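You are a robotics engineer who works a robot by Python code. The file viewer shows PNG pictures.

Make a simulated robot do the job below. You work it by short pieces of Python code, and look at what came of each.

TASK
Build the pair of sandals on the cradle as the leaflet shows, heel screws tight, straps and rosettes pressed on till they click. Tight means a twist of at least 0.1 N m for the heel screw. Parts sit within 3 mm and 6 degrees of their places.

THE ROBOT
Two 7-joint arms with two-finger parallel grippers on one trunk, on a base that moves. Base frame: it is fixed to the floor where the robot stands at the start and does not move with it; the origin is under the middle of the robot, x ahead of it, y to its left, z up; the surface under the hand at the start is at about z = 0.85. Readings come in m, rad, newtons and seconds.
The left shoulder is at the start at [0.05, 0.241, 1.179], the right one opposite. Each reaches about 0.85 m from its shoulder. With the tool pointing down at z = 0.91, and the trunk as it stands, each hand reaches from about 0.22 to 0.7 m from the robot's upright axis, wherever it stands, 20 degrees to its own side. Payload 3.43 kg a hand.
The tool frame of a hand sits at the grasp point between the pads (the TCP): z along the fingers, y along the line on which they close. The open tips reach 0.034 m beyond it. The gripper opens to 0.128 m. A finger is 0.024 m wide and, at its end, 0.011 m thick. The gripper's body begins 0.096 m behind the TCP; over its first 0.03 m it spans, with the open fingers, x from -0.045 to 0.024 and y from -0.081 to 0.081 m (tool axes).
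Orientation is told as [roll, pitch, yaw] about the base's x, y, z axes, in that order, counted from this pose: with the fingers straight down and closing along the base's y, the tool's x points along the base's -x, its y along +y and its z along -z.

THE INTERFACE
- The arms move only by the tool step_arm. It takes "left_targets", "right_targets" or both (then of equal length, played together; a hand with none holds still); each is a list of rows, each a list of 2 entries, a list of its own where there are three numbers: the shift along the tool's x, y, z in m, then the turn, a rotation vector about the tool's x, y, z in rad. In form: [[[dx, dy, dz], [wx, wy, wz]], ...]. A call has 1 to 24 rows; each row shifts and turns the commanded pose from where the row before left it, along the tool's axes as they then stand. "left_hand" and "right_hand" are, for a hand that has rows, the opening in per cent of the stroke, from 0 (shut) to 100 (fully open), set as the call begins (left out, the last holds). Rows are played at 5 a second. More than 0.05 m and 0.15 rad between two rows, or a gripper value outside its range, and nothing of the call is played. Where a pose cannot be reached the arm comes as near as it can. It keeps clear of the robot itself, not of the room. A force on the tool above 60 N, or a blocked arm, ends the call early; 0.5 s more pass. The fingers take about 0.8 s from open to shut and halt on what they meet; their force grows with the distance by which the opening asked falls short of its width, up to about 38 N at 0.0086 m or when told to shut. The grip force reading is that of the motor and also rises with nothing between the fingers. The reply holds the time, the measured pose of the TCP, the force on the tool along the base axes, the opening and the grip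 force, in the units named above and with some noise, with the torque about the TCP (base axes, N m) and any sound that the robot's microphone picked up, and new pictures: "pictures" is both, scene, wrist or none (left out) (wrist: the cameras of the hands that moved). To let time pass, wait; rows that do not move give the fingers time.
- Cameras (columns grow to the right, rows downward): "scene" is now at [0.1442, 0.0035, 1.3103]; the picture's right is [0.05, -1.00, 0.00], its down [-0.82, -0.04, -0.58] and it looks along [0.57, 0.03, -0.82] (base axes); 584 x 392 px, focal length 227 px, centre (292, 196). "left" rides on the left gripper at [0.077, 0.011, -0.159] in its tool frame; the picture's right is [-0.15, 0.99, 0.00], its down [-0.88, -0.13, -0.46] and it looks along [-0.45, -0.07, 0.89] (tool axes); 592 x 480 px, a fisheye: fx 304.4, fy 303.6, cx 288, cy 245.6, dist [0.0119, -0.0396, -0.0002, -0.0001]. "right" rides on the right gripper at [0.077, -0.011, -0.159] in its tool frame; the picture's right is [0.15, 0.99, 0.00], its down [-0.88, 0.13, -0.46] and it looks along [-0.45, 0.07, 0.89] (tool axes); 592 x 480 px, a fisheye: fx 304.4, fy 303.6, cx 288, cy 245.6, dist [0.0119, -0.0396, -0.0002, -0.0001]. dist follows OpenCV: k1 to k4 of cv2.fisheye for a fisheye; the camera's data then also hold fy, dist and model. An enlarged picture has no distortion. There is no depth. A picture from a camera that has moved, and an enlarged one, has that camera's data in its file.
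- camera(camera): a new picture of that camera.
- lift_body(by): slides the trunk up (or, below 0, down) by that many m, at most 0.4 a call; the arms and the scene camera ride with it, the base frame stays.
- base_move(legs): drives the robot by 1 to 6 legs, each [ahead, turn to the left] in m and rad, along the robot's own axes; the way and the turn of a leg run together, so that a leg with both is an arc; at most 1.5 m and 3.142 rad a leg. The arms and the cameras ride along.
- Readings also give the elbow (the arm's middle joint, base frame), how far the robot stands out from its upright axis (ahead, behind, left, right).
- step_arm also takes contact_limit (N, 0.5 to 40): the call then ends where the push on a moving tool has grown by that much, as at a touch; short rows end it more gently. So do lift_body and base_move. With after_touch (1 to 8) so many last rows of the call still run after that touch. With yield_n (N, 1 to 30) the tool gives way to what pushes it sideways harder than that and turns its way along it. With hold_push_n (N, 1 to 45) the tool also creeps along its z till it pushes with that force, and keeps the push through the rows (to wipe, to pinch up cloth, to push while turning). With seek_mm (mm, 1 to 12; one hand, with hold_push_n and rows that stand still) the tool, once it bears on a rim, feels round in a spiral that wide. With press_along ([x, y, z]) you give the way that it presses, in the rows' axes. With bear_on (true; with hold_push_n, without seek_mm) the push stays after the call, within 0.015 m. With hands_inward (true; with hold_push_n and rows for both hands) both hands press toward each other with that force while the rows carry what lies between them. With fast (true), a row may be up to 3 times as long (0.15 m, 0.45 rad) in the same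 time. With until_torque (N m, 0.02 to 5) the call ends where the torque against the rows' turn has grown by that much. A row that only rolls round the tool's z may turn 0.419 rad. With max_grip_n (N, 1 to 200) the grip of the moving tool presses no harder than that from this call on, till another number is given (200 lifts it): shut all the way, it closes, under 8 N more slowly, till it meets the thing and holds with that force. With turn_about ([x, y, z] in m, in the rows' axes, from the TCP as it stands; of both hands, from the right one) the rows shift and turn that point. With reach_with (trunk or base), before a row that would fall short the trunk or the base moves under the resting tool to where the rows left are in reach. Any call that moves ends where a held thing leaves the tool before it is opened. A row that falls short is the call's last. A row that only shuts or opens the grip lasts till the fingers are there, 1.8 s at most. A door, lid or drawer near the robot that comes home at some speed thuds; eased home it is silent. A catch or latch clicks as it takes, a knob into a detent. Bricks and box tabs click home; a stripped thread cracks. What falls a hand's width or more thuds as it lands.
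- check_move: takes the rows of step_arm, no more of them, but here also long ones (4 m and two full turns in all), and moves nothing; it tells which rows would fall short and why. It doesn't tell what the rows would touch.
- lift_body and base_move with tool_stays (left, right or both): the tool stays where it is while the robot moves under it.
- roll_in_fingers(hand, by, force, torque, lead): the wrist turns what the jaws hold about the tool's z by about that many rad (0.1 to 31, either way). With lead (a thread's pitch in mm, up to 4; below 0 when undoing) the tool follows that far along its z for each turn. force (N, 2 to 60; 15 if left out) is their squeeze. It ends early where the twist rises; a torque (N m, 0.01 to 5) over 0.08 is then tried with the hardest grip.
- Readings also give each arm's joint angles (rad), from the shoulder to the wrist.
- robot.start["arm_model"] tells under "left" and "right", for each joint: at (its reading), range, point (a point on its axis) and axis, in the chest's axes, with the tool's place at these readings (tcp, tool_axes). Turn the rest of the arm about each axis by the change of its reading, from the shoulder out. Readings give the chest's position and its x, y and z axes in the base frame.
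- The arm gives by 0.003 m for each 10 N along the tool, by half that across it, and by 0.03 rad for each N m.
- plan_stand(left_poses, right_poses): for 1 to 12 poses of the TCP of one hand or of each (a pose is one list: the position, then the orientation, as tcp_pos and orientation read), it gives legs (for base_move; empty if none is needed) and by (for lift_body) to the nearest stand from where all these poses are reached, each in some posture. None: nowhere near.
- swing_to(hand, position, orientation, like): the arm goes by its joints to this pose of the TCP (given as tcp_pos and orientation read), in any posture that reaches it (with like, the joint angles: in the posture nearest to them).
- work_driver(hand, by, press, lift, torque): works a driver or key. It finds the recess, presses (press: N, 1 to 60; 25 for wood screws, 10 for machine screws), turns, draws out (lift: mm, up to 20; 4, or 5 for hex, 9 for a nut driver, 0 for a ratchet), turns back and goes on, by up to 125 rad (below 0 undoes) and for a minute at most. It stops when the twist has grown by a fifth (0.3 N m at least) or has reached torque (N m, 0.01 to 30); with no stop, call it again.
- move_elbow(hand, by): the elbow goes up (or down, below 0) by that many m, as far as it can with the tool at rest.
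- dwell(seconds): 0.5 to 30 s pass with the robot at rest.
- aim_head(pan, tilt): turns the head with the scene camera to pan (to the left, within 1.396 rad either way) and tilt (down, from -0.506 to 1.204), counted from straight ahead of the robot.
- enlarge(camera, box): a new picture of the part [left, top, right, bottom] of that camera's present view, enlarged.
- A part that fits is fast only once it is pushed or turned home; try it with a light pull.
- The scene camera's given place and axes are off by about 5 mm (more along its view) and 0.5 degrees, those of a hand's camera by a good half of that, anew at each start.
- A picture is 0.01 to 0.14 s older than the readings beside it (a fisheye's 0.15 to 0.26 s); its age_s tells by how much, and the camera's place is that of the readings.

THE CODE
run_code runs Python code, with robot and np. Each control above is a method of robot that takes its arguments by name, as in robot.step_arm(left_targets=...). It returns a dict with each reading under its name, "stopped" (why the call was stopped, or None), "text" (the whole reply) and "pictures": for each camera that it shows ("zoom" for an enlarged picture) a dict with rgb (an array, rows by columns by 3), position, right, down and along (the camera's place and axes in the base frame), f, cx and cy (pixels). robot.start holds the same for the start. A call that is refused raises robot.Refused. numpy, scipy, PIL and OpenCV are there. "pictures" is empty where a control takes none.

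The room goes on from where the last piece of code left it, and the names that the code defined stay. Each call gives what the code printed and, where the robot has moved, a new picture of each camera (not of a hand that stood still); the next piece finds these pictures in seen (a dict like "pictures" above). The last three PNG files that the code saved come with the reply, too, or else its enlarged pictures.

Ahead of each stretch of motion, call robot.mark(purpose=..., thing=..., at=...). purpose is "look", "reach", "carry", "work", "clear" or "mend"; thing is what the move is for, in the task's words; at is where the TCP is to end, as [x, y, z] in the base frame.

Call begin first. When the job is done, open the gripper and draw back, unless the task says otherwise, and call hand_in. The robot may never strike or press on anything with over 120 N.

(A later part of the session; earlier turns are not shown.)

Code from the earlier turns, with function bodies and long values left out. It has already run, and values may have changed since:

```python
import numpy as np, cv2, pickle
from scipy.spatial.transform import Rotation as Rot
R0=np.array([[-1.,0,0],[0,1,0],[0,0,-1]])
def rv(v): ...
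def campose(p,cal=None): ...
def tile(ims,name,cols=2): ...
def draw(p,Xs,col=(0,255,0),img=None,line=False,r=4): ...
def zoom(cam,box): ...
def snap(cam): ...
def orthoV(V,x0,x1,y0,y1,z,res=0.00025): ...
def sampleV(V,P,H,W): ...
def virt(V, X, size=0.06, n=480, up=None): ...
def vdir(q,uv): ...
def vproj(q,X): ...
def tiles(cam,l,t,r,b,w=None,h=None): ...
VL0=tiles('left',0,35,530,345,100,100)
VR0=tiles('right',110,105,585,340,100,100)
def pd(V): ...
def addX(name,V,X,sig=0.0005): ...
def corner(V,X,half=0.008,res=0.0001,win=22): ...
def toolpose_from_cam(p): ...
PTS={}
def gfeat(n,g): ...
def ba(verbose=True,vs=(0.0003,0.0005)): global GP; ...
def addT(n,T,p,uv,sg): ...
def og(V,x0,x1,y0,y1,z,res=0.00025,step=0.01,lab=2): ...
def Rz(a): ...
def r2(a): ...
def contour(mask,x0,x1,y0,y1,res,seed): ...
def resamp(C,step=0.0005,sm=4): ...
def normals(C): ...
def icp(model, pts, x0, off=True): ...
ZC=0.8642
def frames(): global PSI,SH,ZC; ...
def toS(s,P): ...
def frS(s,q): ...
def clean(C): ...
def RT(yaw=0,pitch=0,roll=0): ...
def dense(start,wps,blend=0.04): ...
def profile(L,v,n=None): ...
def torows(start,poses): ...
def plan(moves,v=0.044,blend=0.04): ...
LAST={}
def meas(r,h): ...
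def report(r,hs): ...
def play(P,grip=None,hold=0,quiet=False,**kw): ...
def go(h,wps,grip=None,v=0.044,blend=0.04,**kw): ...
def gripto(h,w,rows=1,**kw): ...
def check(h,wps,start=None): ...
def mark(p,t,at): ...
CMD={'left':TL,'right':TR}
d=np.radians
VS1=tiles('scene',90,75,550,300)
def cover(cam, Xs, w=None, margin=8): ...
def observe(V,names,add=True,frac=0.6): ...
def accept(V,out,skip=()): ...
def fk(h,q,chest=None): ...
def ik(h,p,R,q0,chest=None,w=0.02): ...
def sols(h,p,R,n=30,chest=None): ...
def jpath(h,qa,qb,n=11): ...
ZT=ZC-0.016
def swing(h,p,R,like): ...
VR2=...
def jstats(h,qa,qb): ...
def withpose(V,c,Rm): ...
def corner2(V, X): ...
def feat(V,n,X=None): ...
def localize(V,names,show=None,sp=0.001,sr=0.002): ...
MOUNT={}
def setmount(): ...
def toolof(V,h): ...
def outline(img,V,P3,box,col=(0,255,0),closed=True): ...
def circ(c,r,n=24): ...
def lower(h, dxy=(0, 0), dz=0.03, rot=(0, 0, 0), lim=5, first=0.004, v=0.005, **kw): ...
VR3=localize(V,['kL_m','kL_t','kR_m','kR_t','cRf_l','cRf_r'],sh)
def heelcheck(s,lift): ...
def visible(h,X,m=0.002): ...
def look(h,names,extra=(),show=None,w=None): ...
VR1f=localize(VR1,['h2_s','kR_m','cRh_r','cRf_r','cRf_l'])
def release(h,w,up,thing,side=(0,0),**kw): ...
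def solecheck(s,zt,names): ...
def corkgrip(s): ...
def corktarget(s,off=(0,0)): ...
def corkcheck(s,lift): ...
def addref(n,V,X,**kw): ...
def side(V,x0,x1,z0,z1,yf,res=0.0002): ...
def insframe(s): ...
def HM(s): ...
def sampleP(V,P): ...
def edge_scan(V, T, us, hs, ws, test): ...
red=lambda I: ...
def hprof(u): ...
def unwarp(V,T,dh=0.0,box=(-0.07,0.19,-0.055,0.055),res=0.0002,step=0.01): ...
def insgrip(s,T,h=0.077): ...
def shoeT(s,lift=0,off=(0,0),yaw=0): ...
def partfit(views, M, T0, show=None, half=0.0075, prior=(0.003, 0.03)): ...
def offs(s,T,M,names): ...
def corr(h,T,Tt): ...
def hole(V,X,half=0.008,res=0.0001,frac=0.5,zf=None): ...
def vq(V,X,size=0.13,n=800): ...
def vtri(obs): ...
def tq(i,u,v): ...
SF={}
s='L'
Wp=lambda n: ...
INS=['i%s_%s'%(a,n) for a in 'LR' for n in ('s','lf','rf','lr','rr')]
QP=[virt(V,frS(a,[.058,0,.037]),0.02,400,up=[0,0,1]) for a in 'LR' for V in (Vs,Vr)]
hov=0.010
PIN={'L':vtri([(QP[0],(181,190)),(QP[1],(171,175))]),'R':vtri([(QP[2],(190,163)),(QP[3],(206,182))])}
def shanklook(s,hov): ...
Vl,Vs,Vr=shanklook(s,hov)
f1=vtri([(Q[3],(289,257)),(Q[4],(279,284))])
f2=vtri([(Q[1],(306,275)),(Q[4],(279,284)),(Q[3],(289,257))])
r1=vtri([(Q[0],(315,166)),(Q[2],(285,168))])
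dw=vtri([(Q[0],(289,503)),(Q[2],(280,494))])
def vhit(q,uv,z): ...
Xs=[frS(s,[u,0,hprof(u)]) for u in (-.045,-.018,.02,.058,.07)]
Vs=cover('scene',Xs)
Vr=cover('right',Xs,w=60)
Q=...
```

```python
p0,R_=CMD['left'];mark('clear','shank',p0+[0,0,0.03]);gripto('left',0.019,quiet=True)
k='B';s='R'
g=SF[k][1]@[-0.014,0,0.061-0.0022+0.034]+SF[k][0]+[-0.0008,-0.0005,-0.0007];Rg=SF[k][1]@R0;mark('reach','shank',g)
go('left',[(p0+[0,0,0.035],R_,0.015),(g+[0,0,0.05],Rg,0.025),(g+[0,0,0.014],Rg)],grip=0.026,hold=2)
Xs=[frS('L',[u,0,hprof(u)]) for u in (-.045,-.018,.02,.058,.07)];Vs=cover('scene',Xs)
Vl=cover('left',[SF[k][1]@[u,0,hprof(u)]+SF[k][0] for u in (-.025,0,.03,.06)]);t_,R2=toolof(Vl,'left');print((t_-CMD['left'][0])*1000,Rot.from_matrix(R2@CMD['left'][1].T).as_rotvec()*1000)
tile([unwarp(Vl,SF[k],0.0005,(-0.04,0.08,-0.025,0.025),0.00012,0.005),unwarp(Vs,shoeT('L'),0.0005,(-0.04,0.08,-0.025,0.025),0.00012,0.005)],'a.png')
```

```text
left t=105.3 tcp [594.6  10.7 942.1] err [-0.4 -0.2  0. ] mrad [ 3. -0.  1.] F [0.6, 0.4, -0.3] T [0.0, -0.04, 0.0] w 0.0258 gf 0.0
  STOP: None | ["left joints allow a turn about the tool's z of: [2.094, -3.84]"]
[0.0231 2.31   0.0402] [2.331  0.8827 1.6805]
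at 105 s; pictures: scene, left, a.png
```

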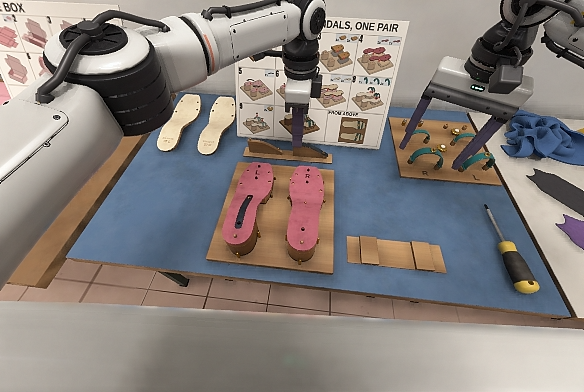

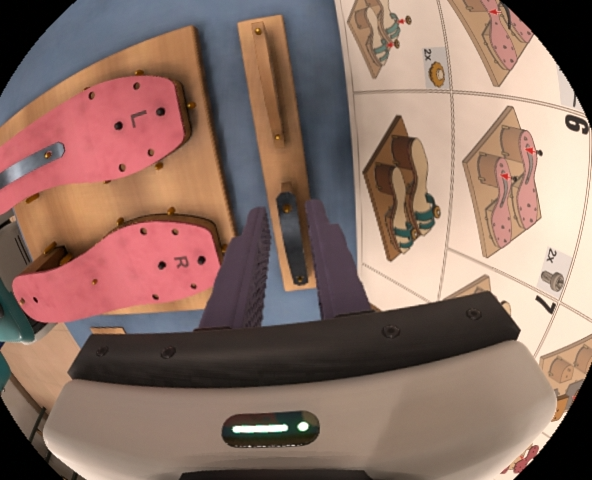

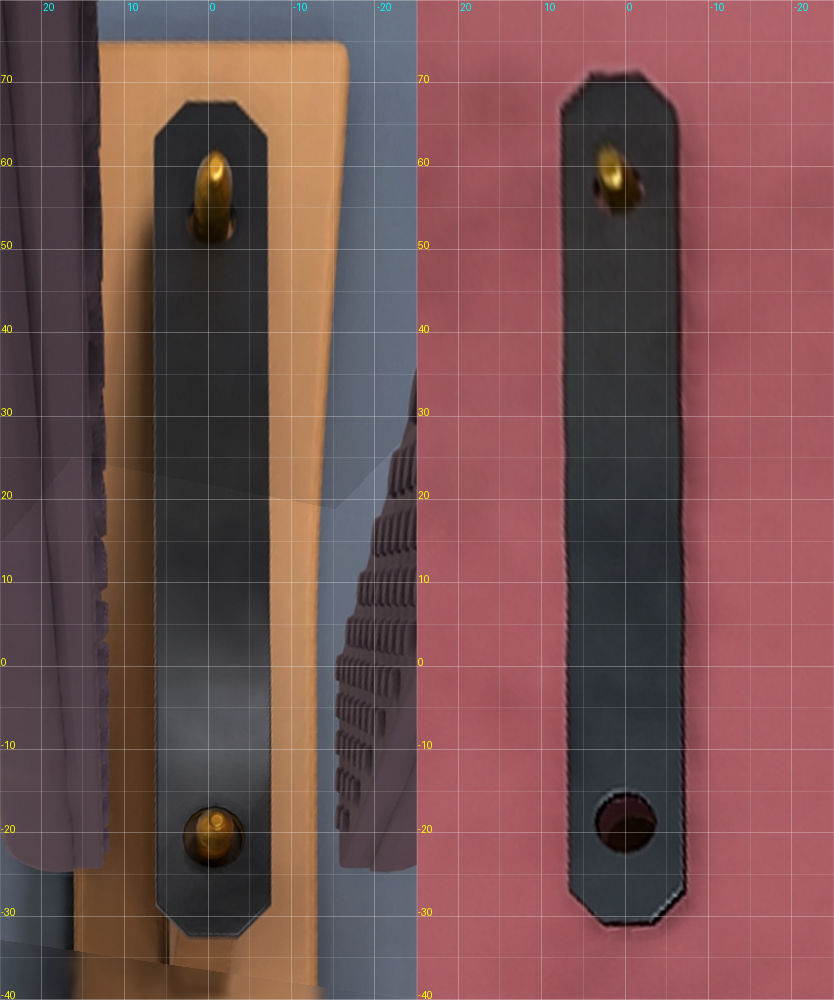

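```python
g=g+[0.0003,0,0]
go('left',[(g,rv([-0.002,0,-0.001])@Rg)],v=0.012,quiet=True)
r=gripto('left',0)
if 0.012<r['left_grip_width']<0.0155:
    tgt=frS(s,[-0.0155+0.0003,0.0003,0.061+0.034-0.0012]);Rt=RT(PSI);mark('carry','shank',tgt)
    go('left',[(g+[0,0,0.05],CMD['left'][1],0.025),(tgt+[0.03,0,0.035],Rt,0.025),(tgt+[0,0,hov],Rt)],hold=2)
    Vl,Vs,Vr=shanklook(s,hov)
    Q=[virt(Vl,frS(s,[-.028,0,.066]),0.05,600,up=[1,0,0]),virt(Vl,frS(s,[.058,0,.042]),0.05,600,up=[1,0,0]),virt(Vs,frS(s,[-.028,0,.066]),0.05,600,up=[1,0,0]),virt(Vr,frS(s,[.058,0,.042]),0.05,600,up=[0,0,1]),virt(Vs,frS(s,[.058,0,.042]),0.05,600,up=[1,0,0])]
    tile([np.clip(q['rgb']*1.4,0,255).astype(np.uint8) for q in Q],'a.png',3)
```

```text
left t=107.5 tcp [595.3  12.3 928. ] err [-0.   1.4 -0.1] mrad [ 5. -2.  3.] F [0.2, 0.0, 0.9] T [0.0, 0.0, 0.01] w 0.0136 gf 14.9
  STOP: None | ["left joints allow a turn about the tool's z of: [2.094, -3.84]"]
left t=111.2 tcp [333.8  -4.4 970.3] err [-0.2  1.9  1. ] mrad [ 5. -3. -1.] F [-0.2, -0.1, 0.4] T [0.02, -0.01, -0.01] w 0.0135 gf 14.2
  STOP: None | ["left joints allow a turn about the tool's z of: [4.538, -2.094]"]
cam corr [-0.15 -1.17 -0.57 -0.99  0.29 -0.22] res {'iL_s': 0.01}
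tool-cmd [-0.85 -0.36  1.17] mrad [ 7.3 -1.3 -1.2]
at 111 s; pictures: scene, left, a.png
```

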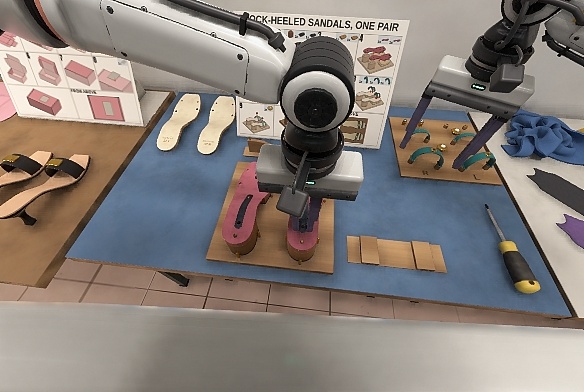

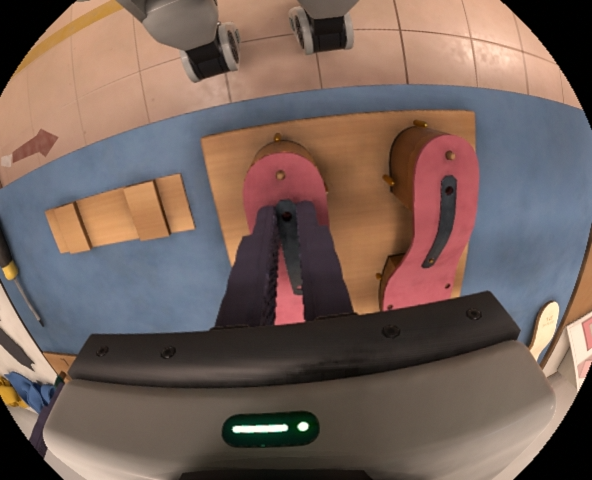

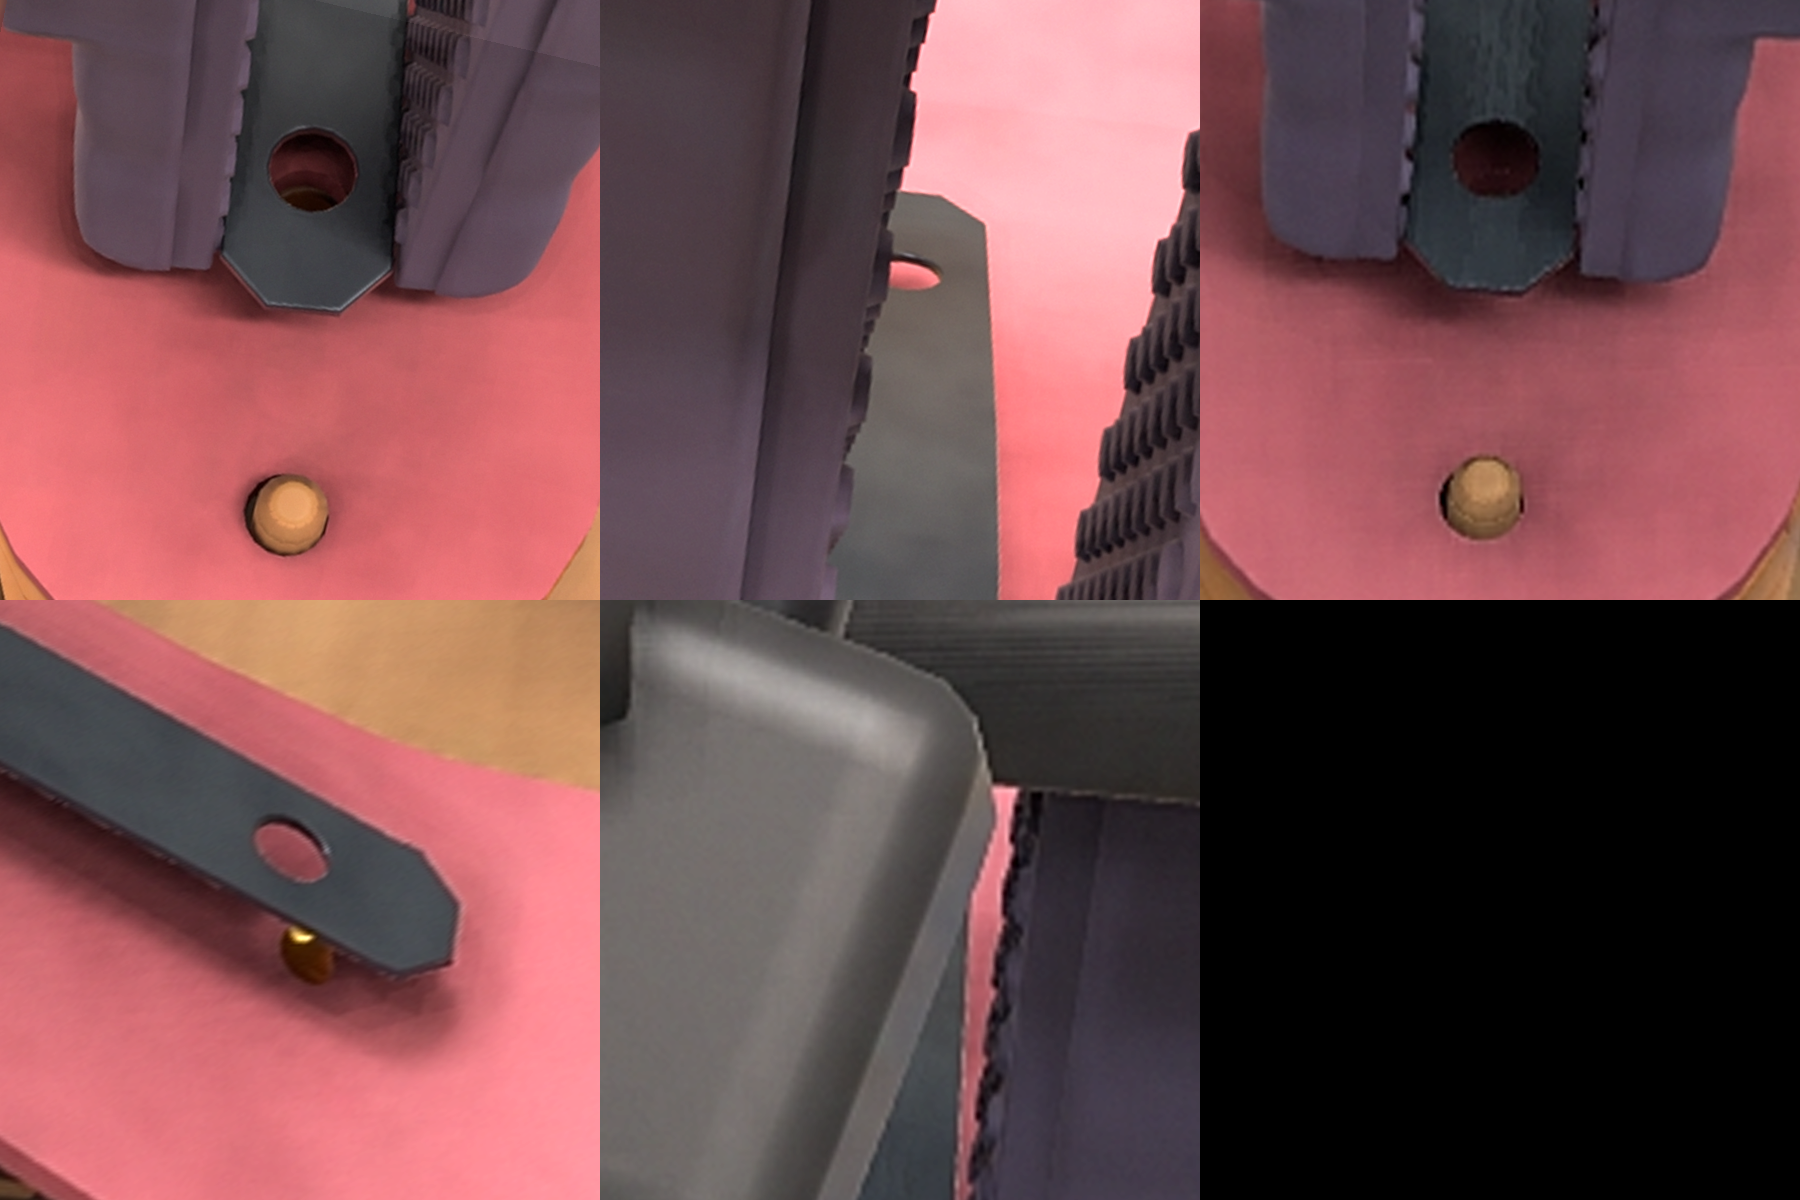

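```python
f1=vtri([(Q[3],(292,249)),(Q[1],(311,272))]);print(toS(s,f1[0])*1000,f1[1])
for z in (0.072,0.073,0.074): print(z,toS(s,vhit(Q[0],(313,169),ZC+z))*1000,toS(s,vhit(Q[2],(296,158),ZC+z))*1000)
print('dowel',toS(s,vhit(Q[0],(292,500),ZC+.068))*1000,toS(s,vhit(Q[2],(288,476),ZC+.068))*1000)
for z in (0.046,0.047,0.048): print(z,toS(s,vhit(Q[3],(292,249),ZC+z))*1000,toS(s,vhit(Q[1],(311,272),ZC+z))*1000)
print('pin',toS(s,vhit(Q[3],(303,331),ZC+.0386))*1000)
```

```text
[57.1273 -0.2692 47.9228] [0.38, 0.38]
0.072 [-18.6303  -0.0558  72.0046] [-17.8915   1.1665  72.0046]
0.073 [-19.0231  -0.0012  73.0046] [-18.4013   1.1678  73.0046]
0.074 [-19.416    0.0533  74.0046] [-18.9111   1.1692  74.0046]
dowel [-45.6348  -0.4     68.0046] [-44.9254  -0.0964  68.0046]
0.046 [57.0789  1.8916 46.0046] [58.0986 -0.5785 46.0046]
0.047 [57.2247  0.962  47.0046] [57.3973 -0.5281 47.0046]
0.048 [57.3706  0.0325 48.0046] [56.696  -0.4778 48.0046]
pin [58.3615 -0.4185 38.6046]
at 111 s; pictures: none, as the robot has not moved
```

```python
r=lower('left',r2(PSI)@[0.0025,-0.0005],0.012,Rz(PSI)@[-0.003,0.035,0.003],lim=3,first=0.002,v=0.002)
Xs=[frS(s,[u,0,hprof(u)]) for u in (-.045,-.018,.02,.058,.07)]
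Vs=cover('scene',Xs);Vr=cover('right',Xs,w=60)
Q=[virt(Vs,frS(s,[-.028,0,.062]),0.05,600,up=[1,0,0]),virt(Vr,frS(s,[.058,0,.036]),0.05,600,up=[0,0,1])]
tile([np.clip(q['rgb']*1.4,0,255).astype(np.uint8) for q in Q],'a.png',3)
```

```text
left t=113.0 tcp [336.9  -7.  961.6] err [ 0.4 -0.   4.3] mrad [ 6. -8. -5.] F [0.8, -0.5, 1.3] T [0.01, 0.02, -0.03] w 0.0135 gf 14.6
  STOP: stopped in row 6 (left hand): the force on the tool changed by as much as was asked; the commanded pose now lies on the row's line, as far along as the tool got | ["left joints allow a turn about the tool's z of: [4.538, -2.094]", "stopped in row 6 (left hand): the force on the tool changed by as much as was asked; the commanded pose now lies on the row's line, as far along as the tool got"]
at 113 s; pictures: scene, left, a.png
```

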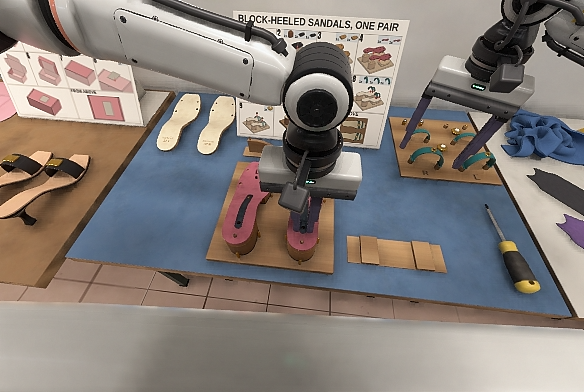

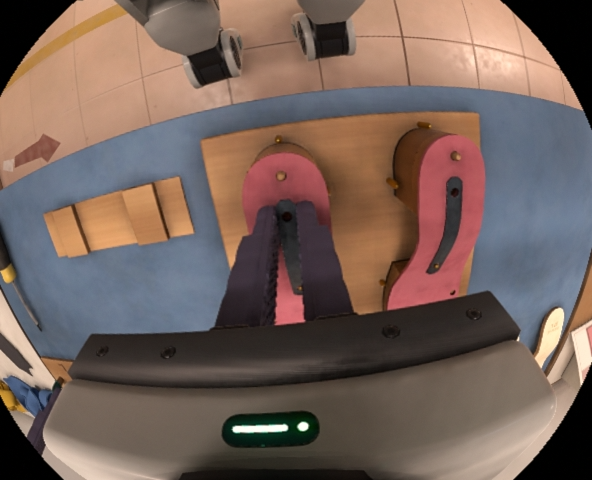

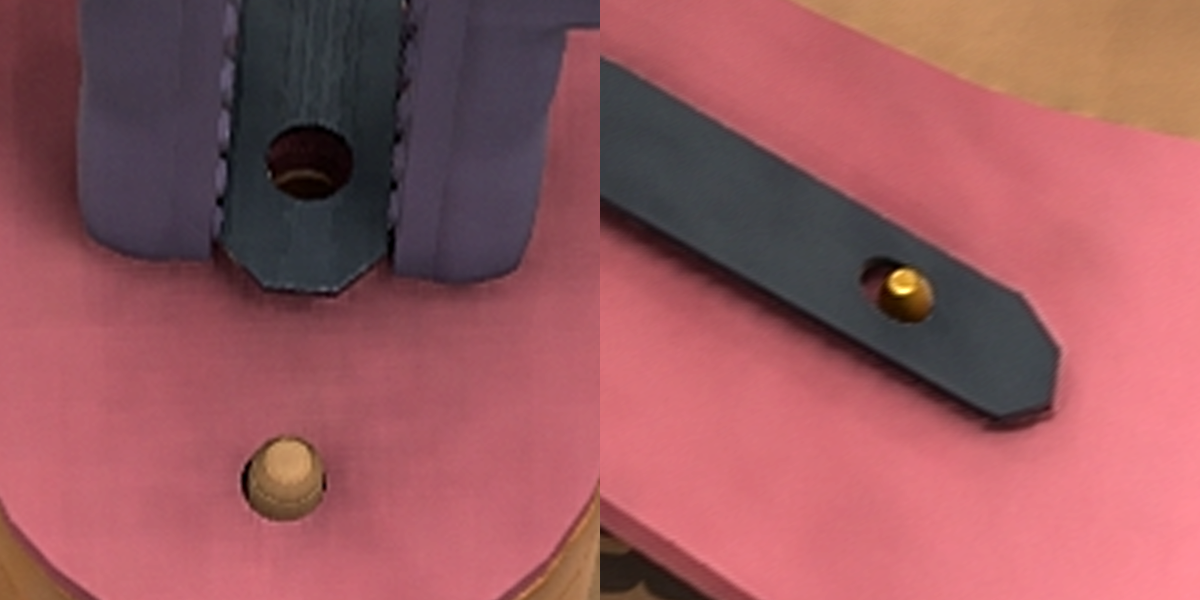

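```python
p0,R_=CMD['left'];e=np.array([0.41,0.36,1.05]);mark('clear','shank',e);gripto('left',0.019,quiet=True)
go('left',[(p0+[0,0,0.05],R_,0.03),(e,RT(d(-15)))],hold=2)
Vs=cover('scene',[frS(a,[u,0,hprof(u)]) for a in 'LR' for u in (-.045,-.018,.02,.058,.07)])
tile([unwarp(Vs,shoeT(a),0.0005,(-0.055,0.08,-0.025,0.025),0.00014,0.005) for a in 'LR'],'a.png')
VR6=cover('right',[[x,y,0.87] for x in (.55,.60,.64) for y in (-.29,-.33,-.37,-.42,-.46)])
tile([og(V,0.52,0.66,-0.41,-0.26,0.8595,0.00025) for V in (VS1,VR3,VR6,VL0)],'b.png',2)
```

```text
left t=117.1 tcp [ 410.2  358.7 1052.5] err [ 0.2 -1.3  2.5] mrad [ 4. -2. -4.] F [-0.5, 0.7, 0.5] T [0.03, -0.01, 0.01] w 0.0184 gf 0.0
  STOP: None | ["left joints allow a turn about the tool's z of: [3.316, -2.618]"]
at 117 s; pictures: scene, left, a.png, b.png
```

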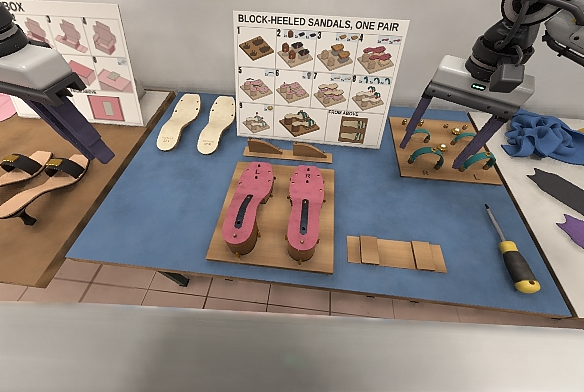

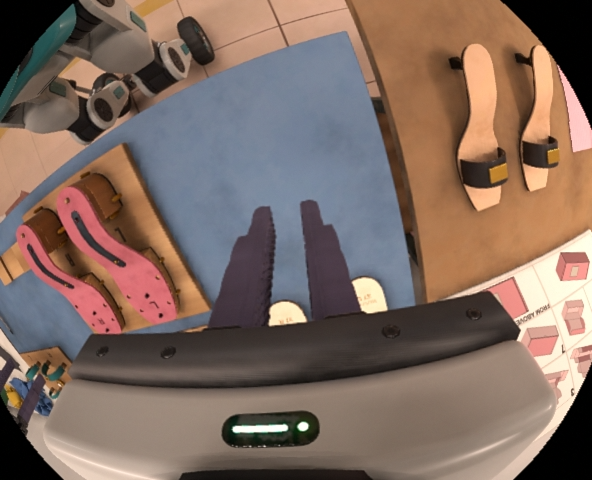

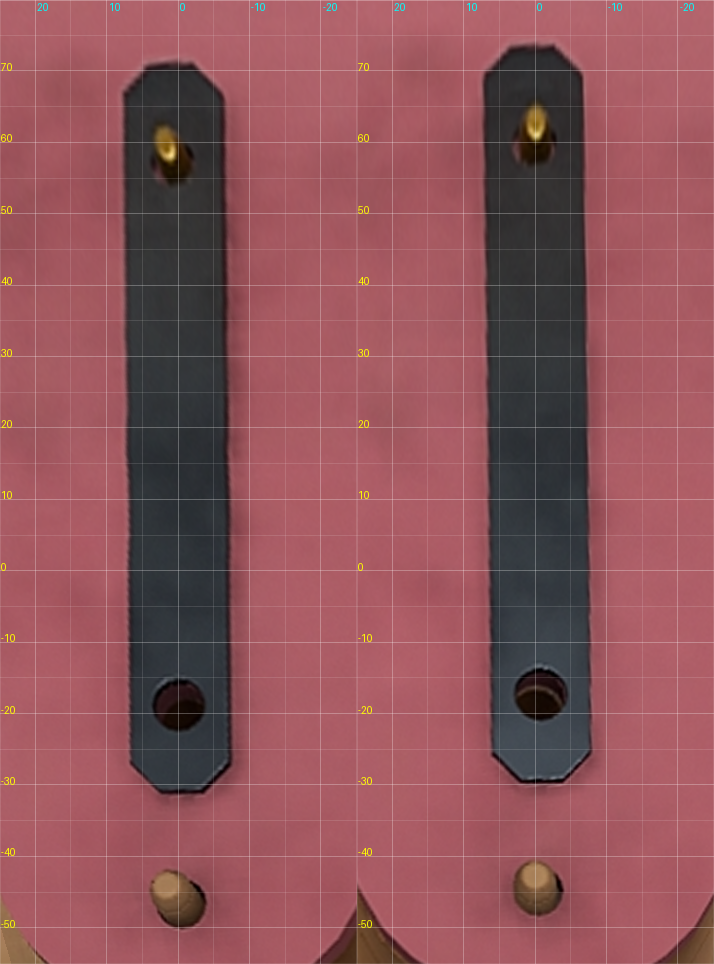

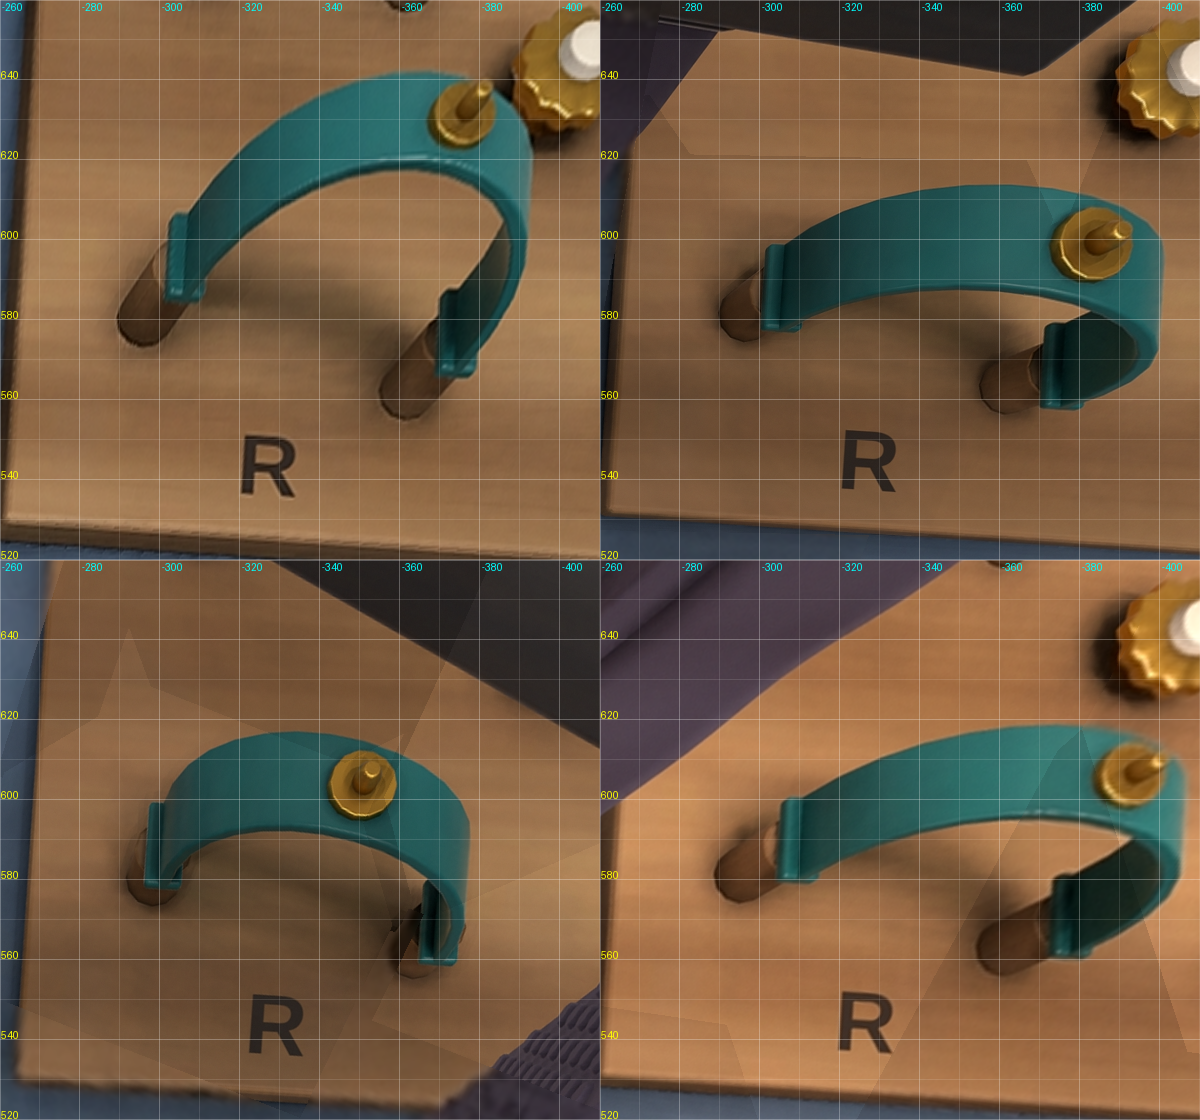

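```python
ZB=ZT+0.008
tile([og(VS1,0.73,0.785,-0.395,-0.30,ZB,0.00008,0.005)],'a.png')
for pit in (20,25,30,35):
    for yw in (-10,):
        R=RT(d(yw),d(-pit));hp=np.array([0.739,-0.366,0.877]);g=hp-R@[0.006,0,0.028]
        print(pit,yw,np.round(g,3),end=' ');check('right',[(g+[0,0,0.05],R),(g,R)])
```

```text
20 -10 [ 0.735 -0.365  0.905] right right hand would fall short: row 1, 2 (row 1: joint 7 at its end (1 is at the shoulder); short by 0.008 m and 0.017 rad; no clear posture reaches the last pose from here; it does with the base 0.1 m ahead and 0.0 to the left; it does with the tool turned by [-0.052, -0.262, 0.0] rad about the base axes; with reach_with the robot looks for a place from which the rows are in reach)
25 -10 [ 0.733 -0.365  0.905] right every row is in reach
30 -10 [ 0.73  -0.364  0.904] right every row is in reach
35 -10 [ 0.728 -0.364  0.903] right every row is in reach
at 117 s; pictures: scene, a.png
```

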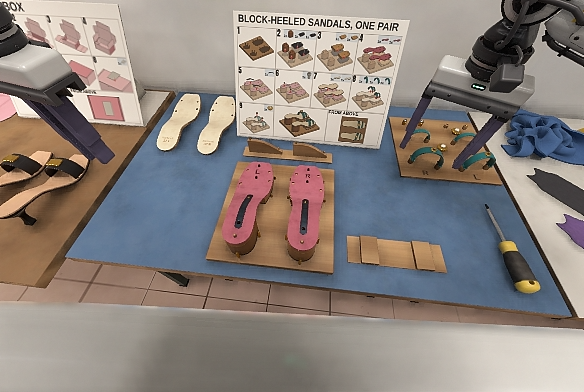

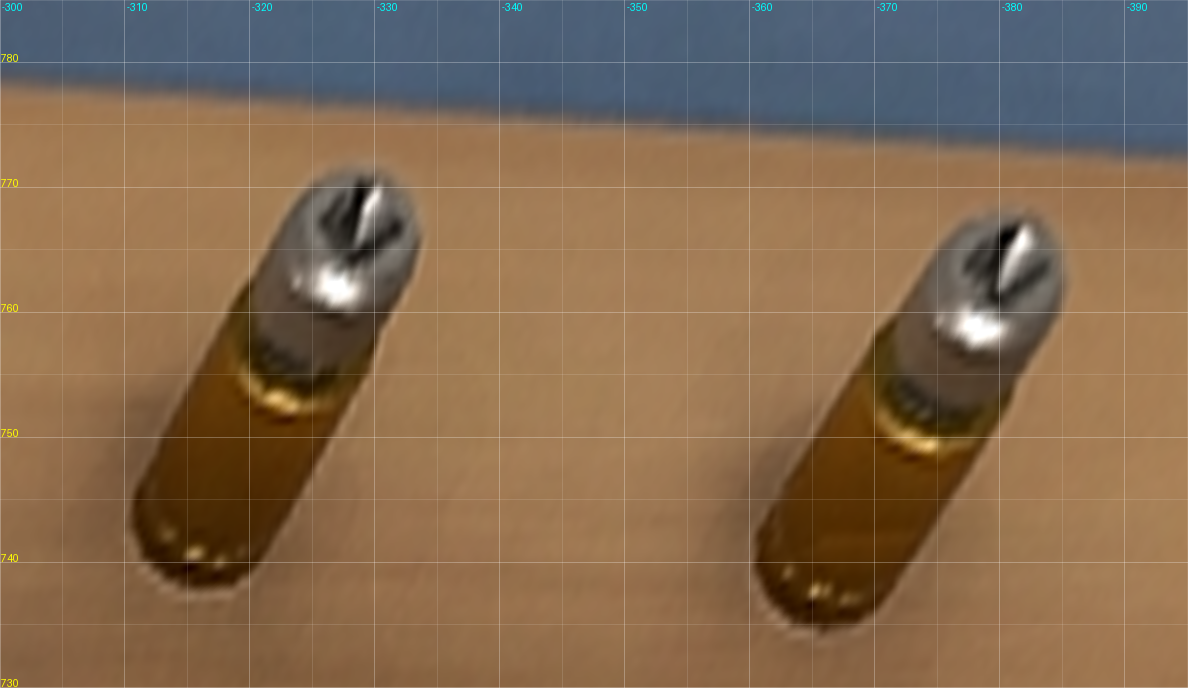

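```python
def RL(az,lean,roll=np.pi): return Rz(d(az))@rv([0,-d(lean),0])@Rz(roll)@R0
def seq(h,wps,q=None):
    q=np.array(LAST[h+'_joint angles']) if q is None else q;cur=CMD[h]
    for w in wps:
        L,at=dense(cur,[w]);n=int(L/0.03)+1
        for x in np.linspace(0,L,n+1)[1:]:
            p,R=at(x);q,e1,e2,el=ik(h,p,R,q,w=0.03)
        print(np.round(w[0],3),np.round(q,2),'el',np.round(el,2),'err %.4f %.3f'%(e1,e2));cur=(np.array(w[0],float),w[1])
    return q
GPT=np.array([-0.007,0,0.029])
Rs=RL(-10,27);hp=np.array([0.740,-0.3661,ZB+0.0145]);g=hp-Rs@GPT
Rh=RL(60,27);gh=frS('R',[-.018,0,.07])-Rh@GPT;ghl=frS('L',[-.018,0,.07])-Rh@GPT
Rd=RL(0,90);gd=np.array([0.275,-0.433,0.867])
mid=(np.array([0.60,-0.31,1.0]),Rz(d(-110))@R0)
W=[mid,(g+[0,0,0.04],Rs),(g,Rs),(g+[0,0,0.08],Rs),(gh+[0,0,0.03],Rh),(gh,Rh),(ghl,Rh),(ghl+[0,0,0.05],Rh),([0.30,-0.33,1.0],RL(20,45)),(gd+[-0.05,0,0.06],Rd),(gd,Rd),(gd+[0,0,0.08],Rd),([0.33,-0.25,1.1],RL(30,20)),([0.331,-0.006,1.12],RL(60,0)),([0.339,0.117,1.12],RL(60,0))]
print(LAST['right_joint angles']);seq('right',W)
c=check('right',W[:8])
```

```text
[1.564, 0.834, -1.377, 1.593, -1.573, 1.759, -1.864]
[ 0.6  -0.31  1.  ] [ 1.6   0.6  -1.4   0.99 -1.66  1.74 -0.84] el [ 0.32 -0.4   1.19] err 0.0000 0.000
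[ 0.733 -0.365  0.941] [ 1.45  0.52 -1.36  0.7  -1.92  1.15  0.38] el [ 0.33 -0.38  1.15] err 0.0000 0.000
[ 0.733 -0.365  0.901] [ 1.39  0.5  -1.37  0.66 -1.93  1.07  0.38] el [ 0.33 -0.37  1.13] err 0.0000 0.000
[ 0.733 -0.365  0.981] [ 1.52  0.52 -1.36  0.71 -1.91  1.22  0.37] el [ 0.33 -0.38  1.17] err 0.0000 0.000
[ 0.328 -0.012  0.995] [ 1.48  0.59 -1.37  2.38 -1.83  1.38  0.75] el [ 0.32 -0.4   1.16] err 0.0000 0.000
[ 0.328 -0.012  0.965] [ 1.42  0.6  -1.44  2.39 -1.94  1.34  0.75] el [ 0.32 -0.4   1.14] err 0.0000 0.000
[0.336 0.111 0.965] [ 1.44  0.16 -1.48  2.06 -2.    1.38  0.86] el [ 0.36 -0.27  1.14] err 0.0000 0.000
[0.336 0.111 1.015] [ 1.52  0.14 -1.37  2.05 -1.88  1.45  0.85] el [ 0.36 -0.27  1.17] err 0.0000 0.000
[ 0.3  -0.33  1.  ] [ 2.01  2.27 -1.86  2.48 -1.44  1.09 -0.21] el [-0.11 -0.49  1.09] err 0.0265 0.156
[ 0.225 -0.433  0.927] [ 1.48  2.54 -2.54  2.18  0.66  0.77 -2.97] el [-0.2  -0.43  1.18] err 0.0153 0.100
[ 0.275 -0.433  0.867] [ 1.76  2.54 -2.54  2.1   0.35  0.5  -2.68] el [-0.19 -0.43  1.12] err 0.0344 0.200
[ 0.275 -0.433  0.947] [ 1.67  2.54 -2.54  2.21  0.67  0.62 -2.97] el [-0.19 -0.43  1.14] err 0.0060 0.067
[ 0.33 -0.25  1.1 ] [ 0.24  2.54  0.05  2.4  -0.63  0.8  -0.01] el [ 0.01 -0.42  1.43] err 0.0000 0.000
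[ 0.331 -0.006  1.12 ] [-1.01  2.54  1.57  2.08 -1.03  1.37  0.44] el [ 0.28 -0.4   1.32] err 0.0427 0.248
[0.339 0.117 1.12 ] [-1.09  2.54  1.57  2.13 -1.12  1.06  0.49] el [ 0.29 -0.4   1.3 ] err 0.1019 0.533
right every row is in reach
at 117 s; pictures: scene
```

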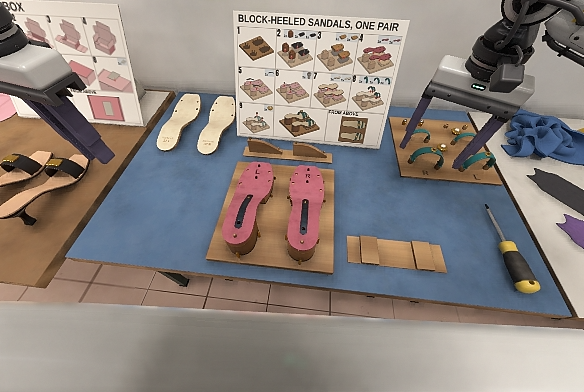

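```python
np.set_printoptions(precision=2)
for roll in (0,np.pi):
    print('roll',roll);print(sols('right',gd,RL(0,90,roll),40))
np.set_printoptions(precision=4)
tile([og(V,0.24,0.47,-0.465,-0.40,0.865,0.00022) for V in (VS1,VR0,VR1f,VR2,VL0)],'a.png',5)
```

```text
roll 0
[[-1.12  0.37  0.43  1.99  0.21  0.59  0.37 -0.2  -0.36  1.04  0.03]
 [-1.12  0.37  0.43  1.99  0.21  0.59  0.37 -0.2  -0.36  1.04  0.03]
 [-0.7  -0.19  0.89  1.99 -1.02  0.91  1.36 -0.14 -0.2   0.93  0.21]
 [-0.59 -0.27  1.    1.99  2.   -1.03 -1.7  -0.11 -0.18  0.92  0.13]
 [-0.51  1.52 -1.08  1.99  1.54  1.58 -0.47  0.04 -0.55  1.14  0.43]
 [-0.38  1.52 -1.22  1.99 -1.6  -1.59  2.67  0.04 -0.55  1.14  0.33]
 [-0.37  1.52 -1.23  1.99  1.54  1.59 -0.47  0.04 -0.55  1.14  0.42]
 [-0.37 -0.37  1.23  1.99  1.81 -1.26 -1.62 -0.05 -0.15  0.9   0.03]
 [-0.37 -0.37  1.23  1.99  1.81 -1.26 -1.62 -0.05 -0.15  0.9   0.03]
 [-0.37 -0.37  1.23  1.99  1.81 -1.26 -1.62 -0.05 -0.15  0.9   0.03]
 [ 0.    1.52 -1.61  1.99  1.55  1.61 -0.47  0.05 -0.55  1.14  0.4 ]
 [ 0.09  1.52 -1.7   1.99 -1.58 -1.61  2.67  0.05 -0.55  1.14  0.33]
 [ 0.16  1.52 -1.78  1.99  1.56  1.61 -0.47  0.05 -0.55  1.14  0.39]
 [ 0.17  1.52 -1.78  1.99 -1.58 -1.61  2.67  0.05 -0.55  1.14  0.33]
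 [ 0.29 -0.37  1.91  1.99  1.41 -1.88 -1.59  0.13 -0.15  0.89  0.03]
 [ 0.29 -0.37  1.91  1.99  1.41 -1.88 -1.59  0.13 -0.15  0.89  0.03]
 [ 0.29 -0.37  1.91  1.99 -1.73  1.89  1.55  0.13 -0.15  0.89  0.03]
 [ 0.89  1.49 -2.54  1.99 -1.55 -1.67  2.67  0.07 -0.55  1.14  0.03]
 [ 2.18  1.65  2.54  1.99  1.51  1.54 -0.47  0.03 -0.55  1.14  0.03]
 [ 2.25  1.64  2.46  1.99 -1.62 -1.55  2.67  0.03 -0.55  1.14  0.11]
 [ 2.26  1.64  2.45  1.99 -1.62 -1.55  2.67  0.03 -0.55  1.14  0.12]
 [ 2.59  1.62  2.1   1.99  1.54  1.58 -0.47  0.04 -0.55  1.14  0.38]
 [ 2.94  1.62  1.74  1.99 -1.59 -1.6   2.67  0.05 -0.55  1.14  0.03]]
roll 3.141592653589793
[[-1.12  1.47 -0.43  1.99 -1.65 -1.51 -0.47  0.02 -0.55  1.14  0.03]
 [-1.03  0.2   0.53  1.99 -0.21  0.59 -2.42 -0.2  -0.31  1.01  0.12]
 [-0.99  1.49 -0.57  1.99 -1.63 -1.53 -0.47  0.03 -0.55  1.14  0.16]
 [-0.95  0.09  0.61  1.99 -0.48  0.64 -2.19 -0.19 -0.28  0.99  0.2 ]
 [-0.92  0.03  0.66  1.99 -0.6   0.67 -2.09 -0.18 -0.26  0.98  0.24]
 [-0.89  1.5  -0.68  1.99 -1.62 -1.55 -0.47  0.03 -0.55  1.14  0.26]
 [-0.86 -0.04  0.72  1.99  2.4  -0.73  1.17 -0.17 -0.24  0.96  0.3 ]
 [-0.76 -0.14  0.82  1.99 -0.93  0.84 -1.84 -0.15 -0.21  0.94  0.26]
 [-0.74  1.51 -0.85  1.99 -1.61 -1.56 -0.47  0.04 -0.55  1.14  0.42]
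 [-0.72 -0.18  0.87  1.99 -0.99  0.89 -1.8  -0.14 -0.2   0.94  0.23]
 [-0.6  -0.26  0.99  1.99 -1.14  1.02 -1.71 -0.11 -0.18  0.92  0.14]
 [-0.59 -0.27  1.    1.99 -1.14  1.03 -1.7  -0.11 -0.18  0.92  0.14]
 [-0.37  1.52 -1.23  1.99 -1.6  -1.59 -0.47  0.04 -0.55  1.14  0.42]
 [-0.37 -0.37  1.23  1.99 -1.33  1.26 -1.62 -0.05 -0.15  0.9   0.03]
 [-0.37 -0.37  1.23  1.99 -1.33  1.26 -1.62 -0.05 -0.15  0.9   0.03]
 [-0.25  1.52 -1.35  1.99 -1.59 -1.59 -0.47  0.05 -0.55  1.14  0.41]
 [ 0.03  1.52 -1.64  1.99 -1.59 -1.61 -0.47  0.05 -0.55  1.14  0.4 ]
 [ 0.29 -0.37  1.91  1.99  1.41 -1.89  1.55  0.13 -0.15  0.89  0.03]
 [ 0.29 -0.37  1.91  1.99 -1.73  1.89 -1.59  0.13 -0.15  0.89  0.03]
 [ 0.38 -0.34  2.    1.99  1.35 -1.98  1.53  0.15 -0.16  0.9   0.03]
 [ 0.38 -0.34  2.    1.99  1.35 -1.98  1.53  0.15 -0.16  0.9   0.03]
 [ 0.56  1.51 -2.19  1.99  1.57  1.64  2.67  0.06 -0.55  1.14  0.33]
 [ 0.65  1.51 -2.28  1.99  1.58  1.64  2.67  0.06 -0.55  1.14  0.29]
 [ 0.66  1.51 -2.3   1.99 -1.56 -1.65 -0.47  0.06 -0.55  1.14  0.27]
 [ 0.89  1.49 -2.54  1.99 -1.55 -1.67 -0.47  0.07 -0.55  1.14  0.03]
 [ 2.18  1.65  2.54  1.99  1.51  1.54  2.67  0.03 -0.55  1.14  0.03]
 [ 2.18  1.65  2.54  1.99 -1.63 -1.54 -0.47  0.03 -0.55  1.14  0.03]
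 [ 2.18  1.65  2.54  1.99 -1.63 -1.54 -0.47  0.03 -0.55  1.14  0.03]
 [ 2.94  1.62  1.74  1.99 -1.59 -1.6  -0.47  0.05 -0.55  1.14  0.03]]
at 117 s; pictures: a.png
```

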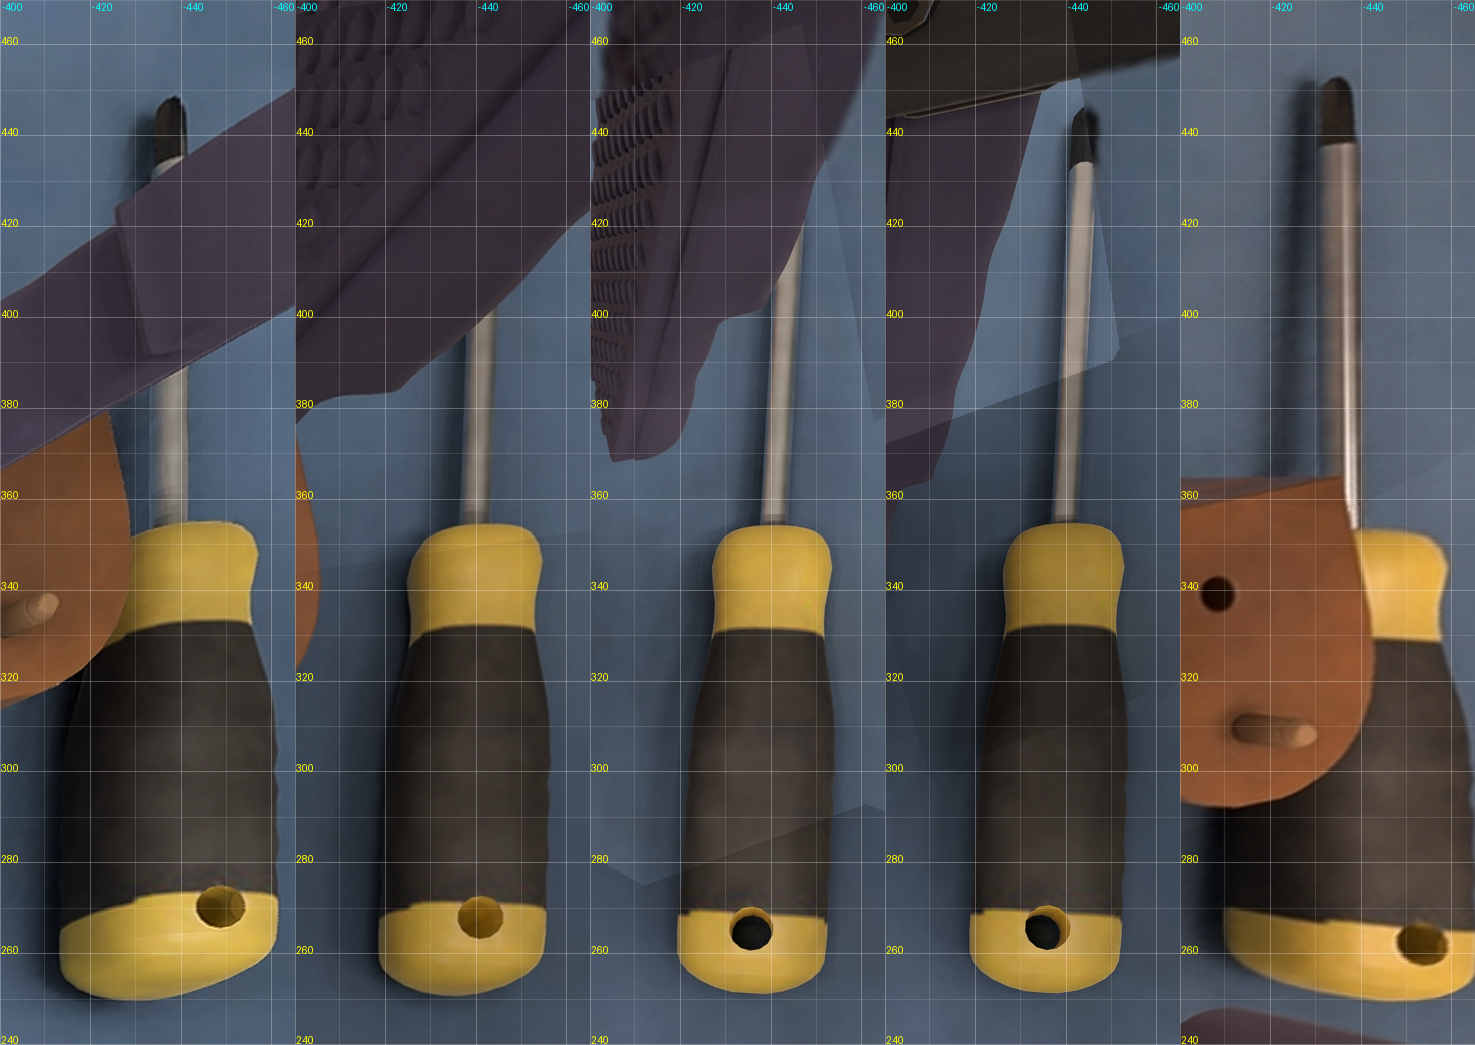

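```python
SCR=[np.array([0.7432,-0.3162,ZB+0.0145]),np.array([0.740,-0.3661,ZB+0.0145])]
Rs=RL(1,29);hp=SCR[0];g=hp-Rs@GPT
W=[(np.array([0.585,-0.30,0.995]),Rz(d(-110))@R0,0.1),(g+[-0.02,0,0.055],Rs,0.03),(g+[0,0,0.022],Rs)]
c=check('right',W+[(g,Rs)]);seq('right',W+[(g,Rs)])
if 'every row' in c['text']:
    mark('reach','heel screw',g);r=go('right',W,grip=0.024,hold=2);print(r['right_joint angles'],r['chest position'])
```

```text
right every row is in reach
[ 0.585 -0.3    0.995] [ 1.58  0.64 -1.4   1.11 -1.65  1.74 -0.76] el [ 0.31 -0.41  1.18] err 0.0000 0.000
[ 0.715 -0.316  0.956] [ 1.43  0.61 -1.34  0.99 -1.93  1.16  0.37] el [ 0.31 -0.41  1.15] err 0.0000 0.000
[ 0.735 -0.316  0.923] [ 1.4   0.52 -1.34  0.8  -1.92  1.08  0.29] el [ 0.33 -0.38  1.13] err 0.0000 0.000
[ 0.735 -0.316  0.901] [ 1.36  0.51 -1.34  0.78 -1.92  1.04  0.28] el [ 0.33 -0.38  1.12] err 0.0000 0.000
right t=122.9 tcp [ 736.  -317.3  923.4] err [ 0.7 -1.   0.6] mrad [1. 4. 7.] F [0.8, 0.0, 1.2] T [-0.01, -0.03, -0.02] w 0.0244 gf 0.1
  STOP: None | ["right joints allow a turn about the tool's z of: [2.793, -3.316]"]
[1.391, 0.508, -1.314, 0.78, -1.923, 1.087, 0.258] [0.0008, -0.001, 1.1776]
at 123 s; pictures: scene, right
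```

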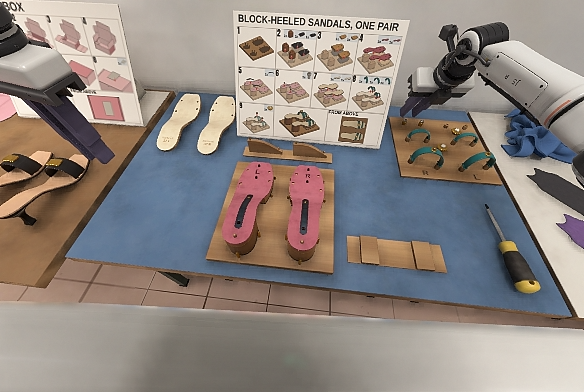

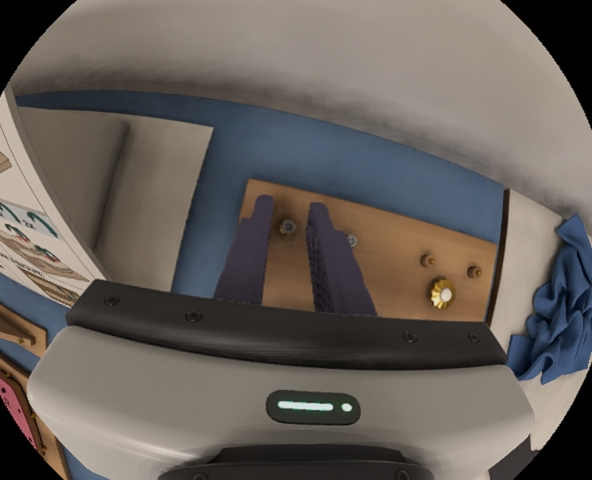

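```python
def atcmd(V,h):
    t,R=CMD[h];return withpose(V,t+R@MOUNT[h][0],R@MOUNT[h][1])
V=cover('right',SCR+[[0.70,-0.465,0.87],[0.735,-0.445,0.87],[0.73,-0.5,.87]],w=60);VR7=V;Vc=atcmd(V,'right');t_,R2=toolof(V,'right');print((t_-CMD['right'][0])*1000,Rot.from_matrix(R2@CMD['right'][1].T).as_rotvec()*1000)
Vs=cover('scene',[hp+[0,0,0.01]])
tile([og(Vc,0.725,0.765,-0.336,-0.296,ZB+0.016,0.00007,0.005),og(V,0.725,0.765,-0.336,-0.296,ZB+0.016,0.00007,0.005),virt(Vs,hp+[0,0,0.01],0.07,570,up=[0,0,1])['rgb']],'a.png',3)
```

```text
[-1.5228  2.5279  1.075 ] [-0.8481  7.8089  6.8304]
at 123 s; pictures: a.png
```

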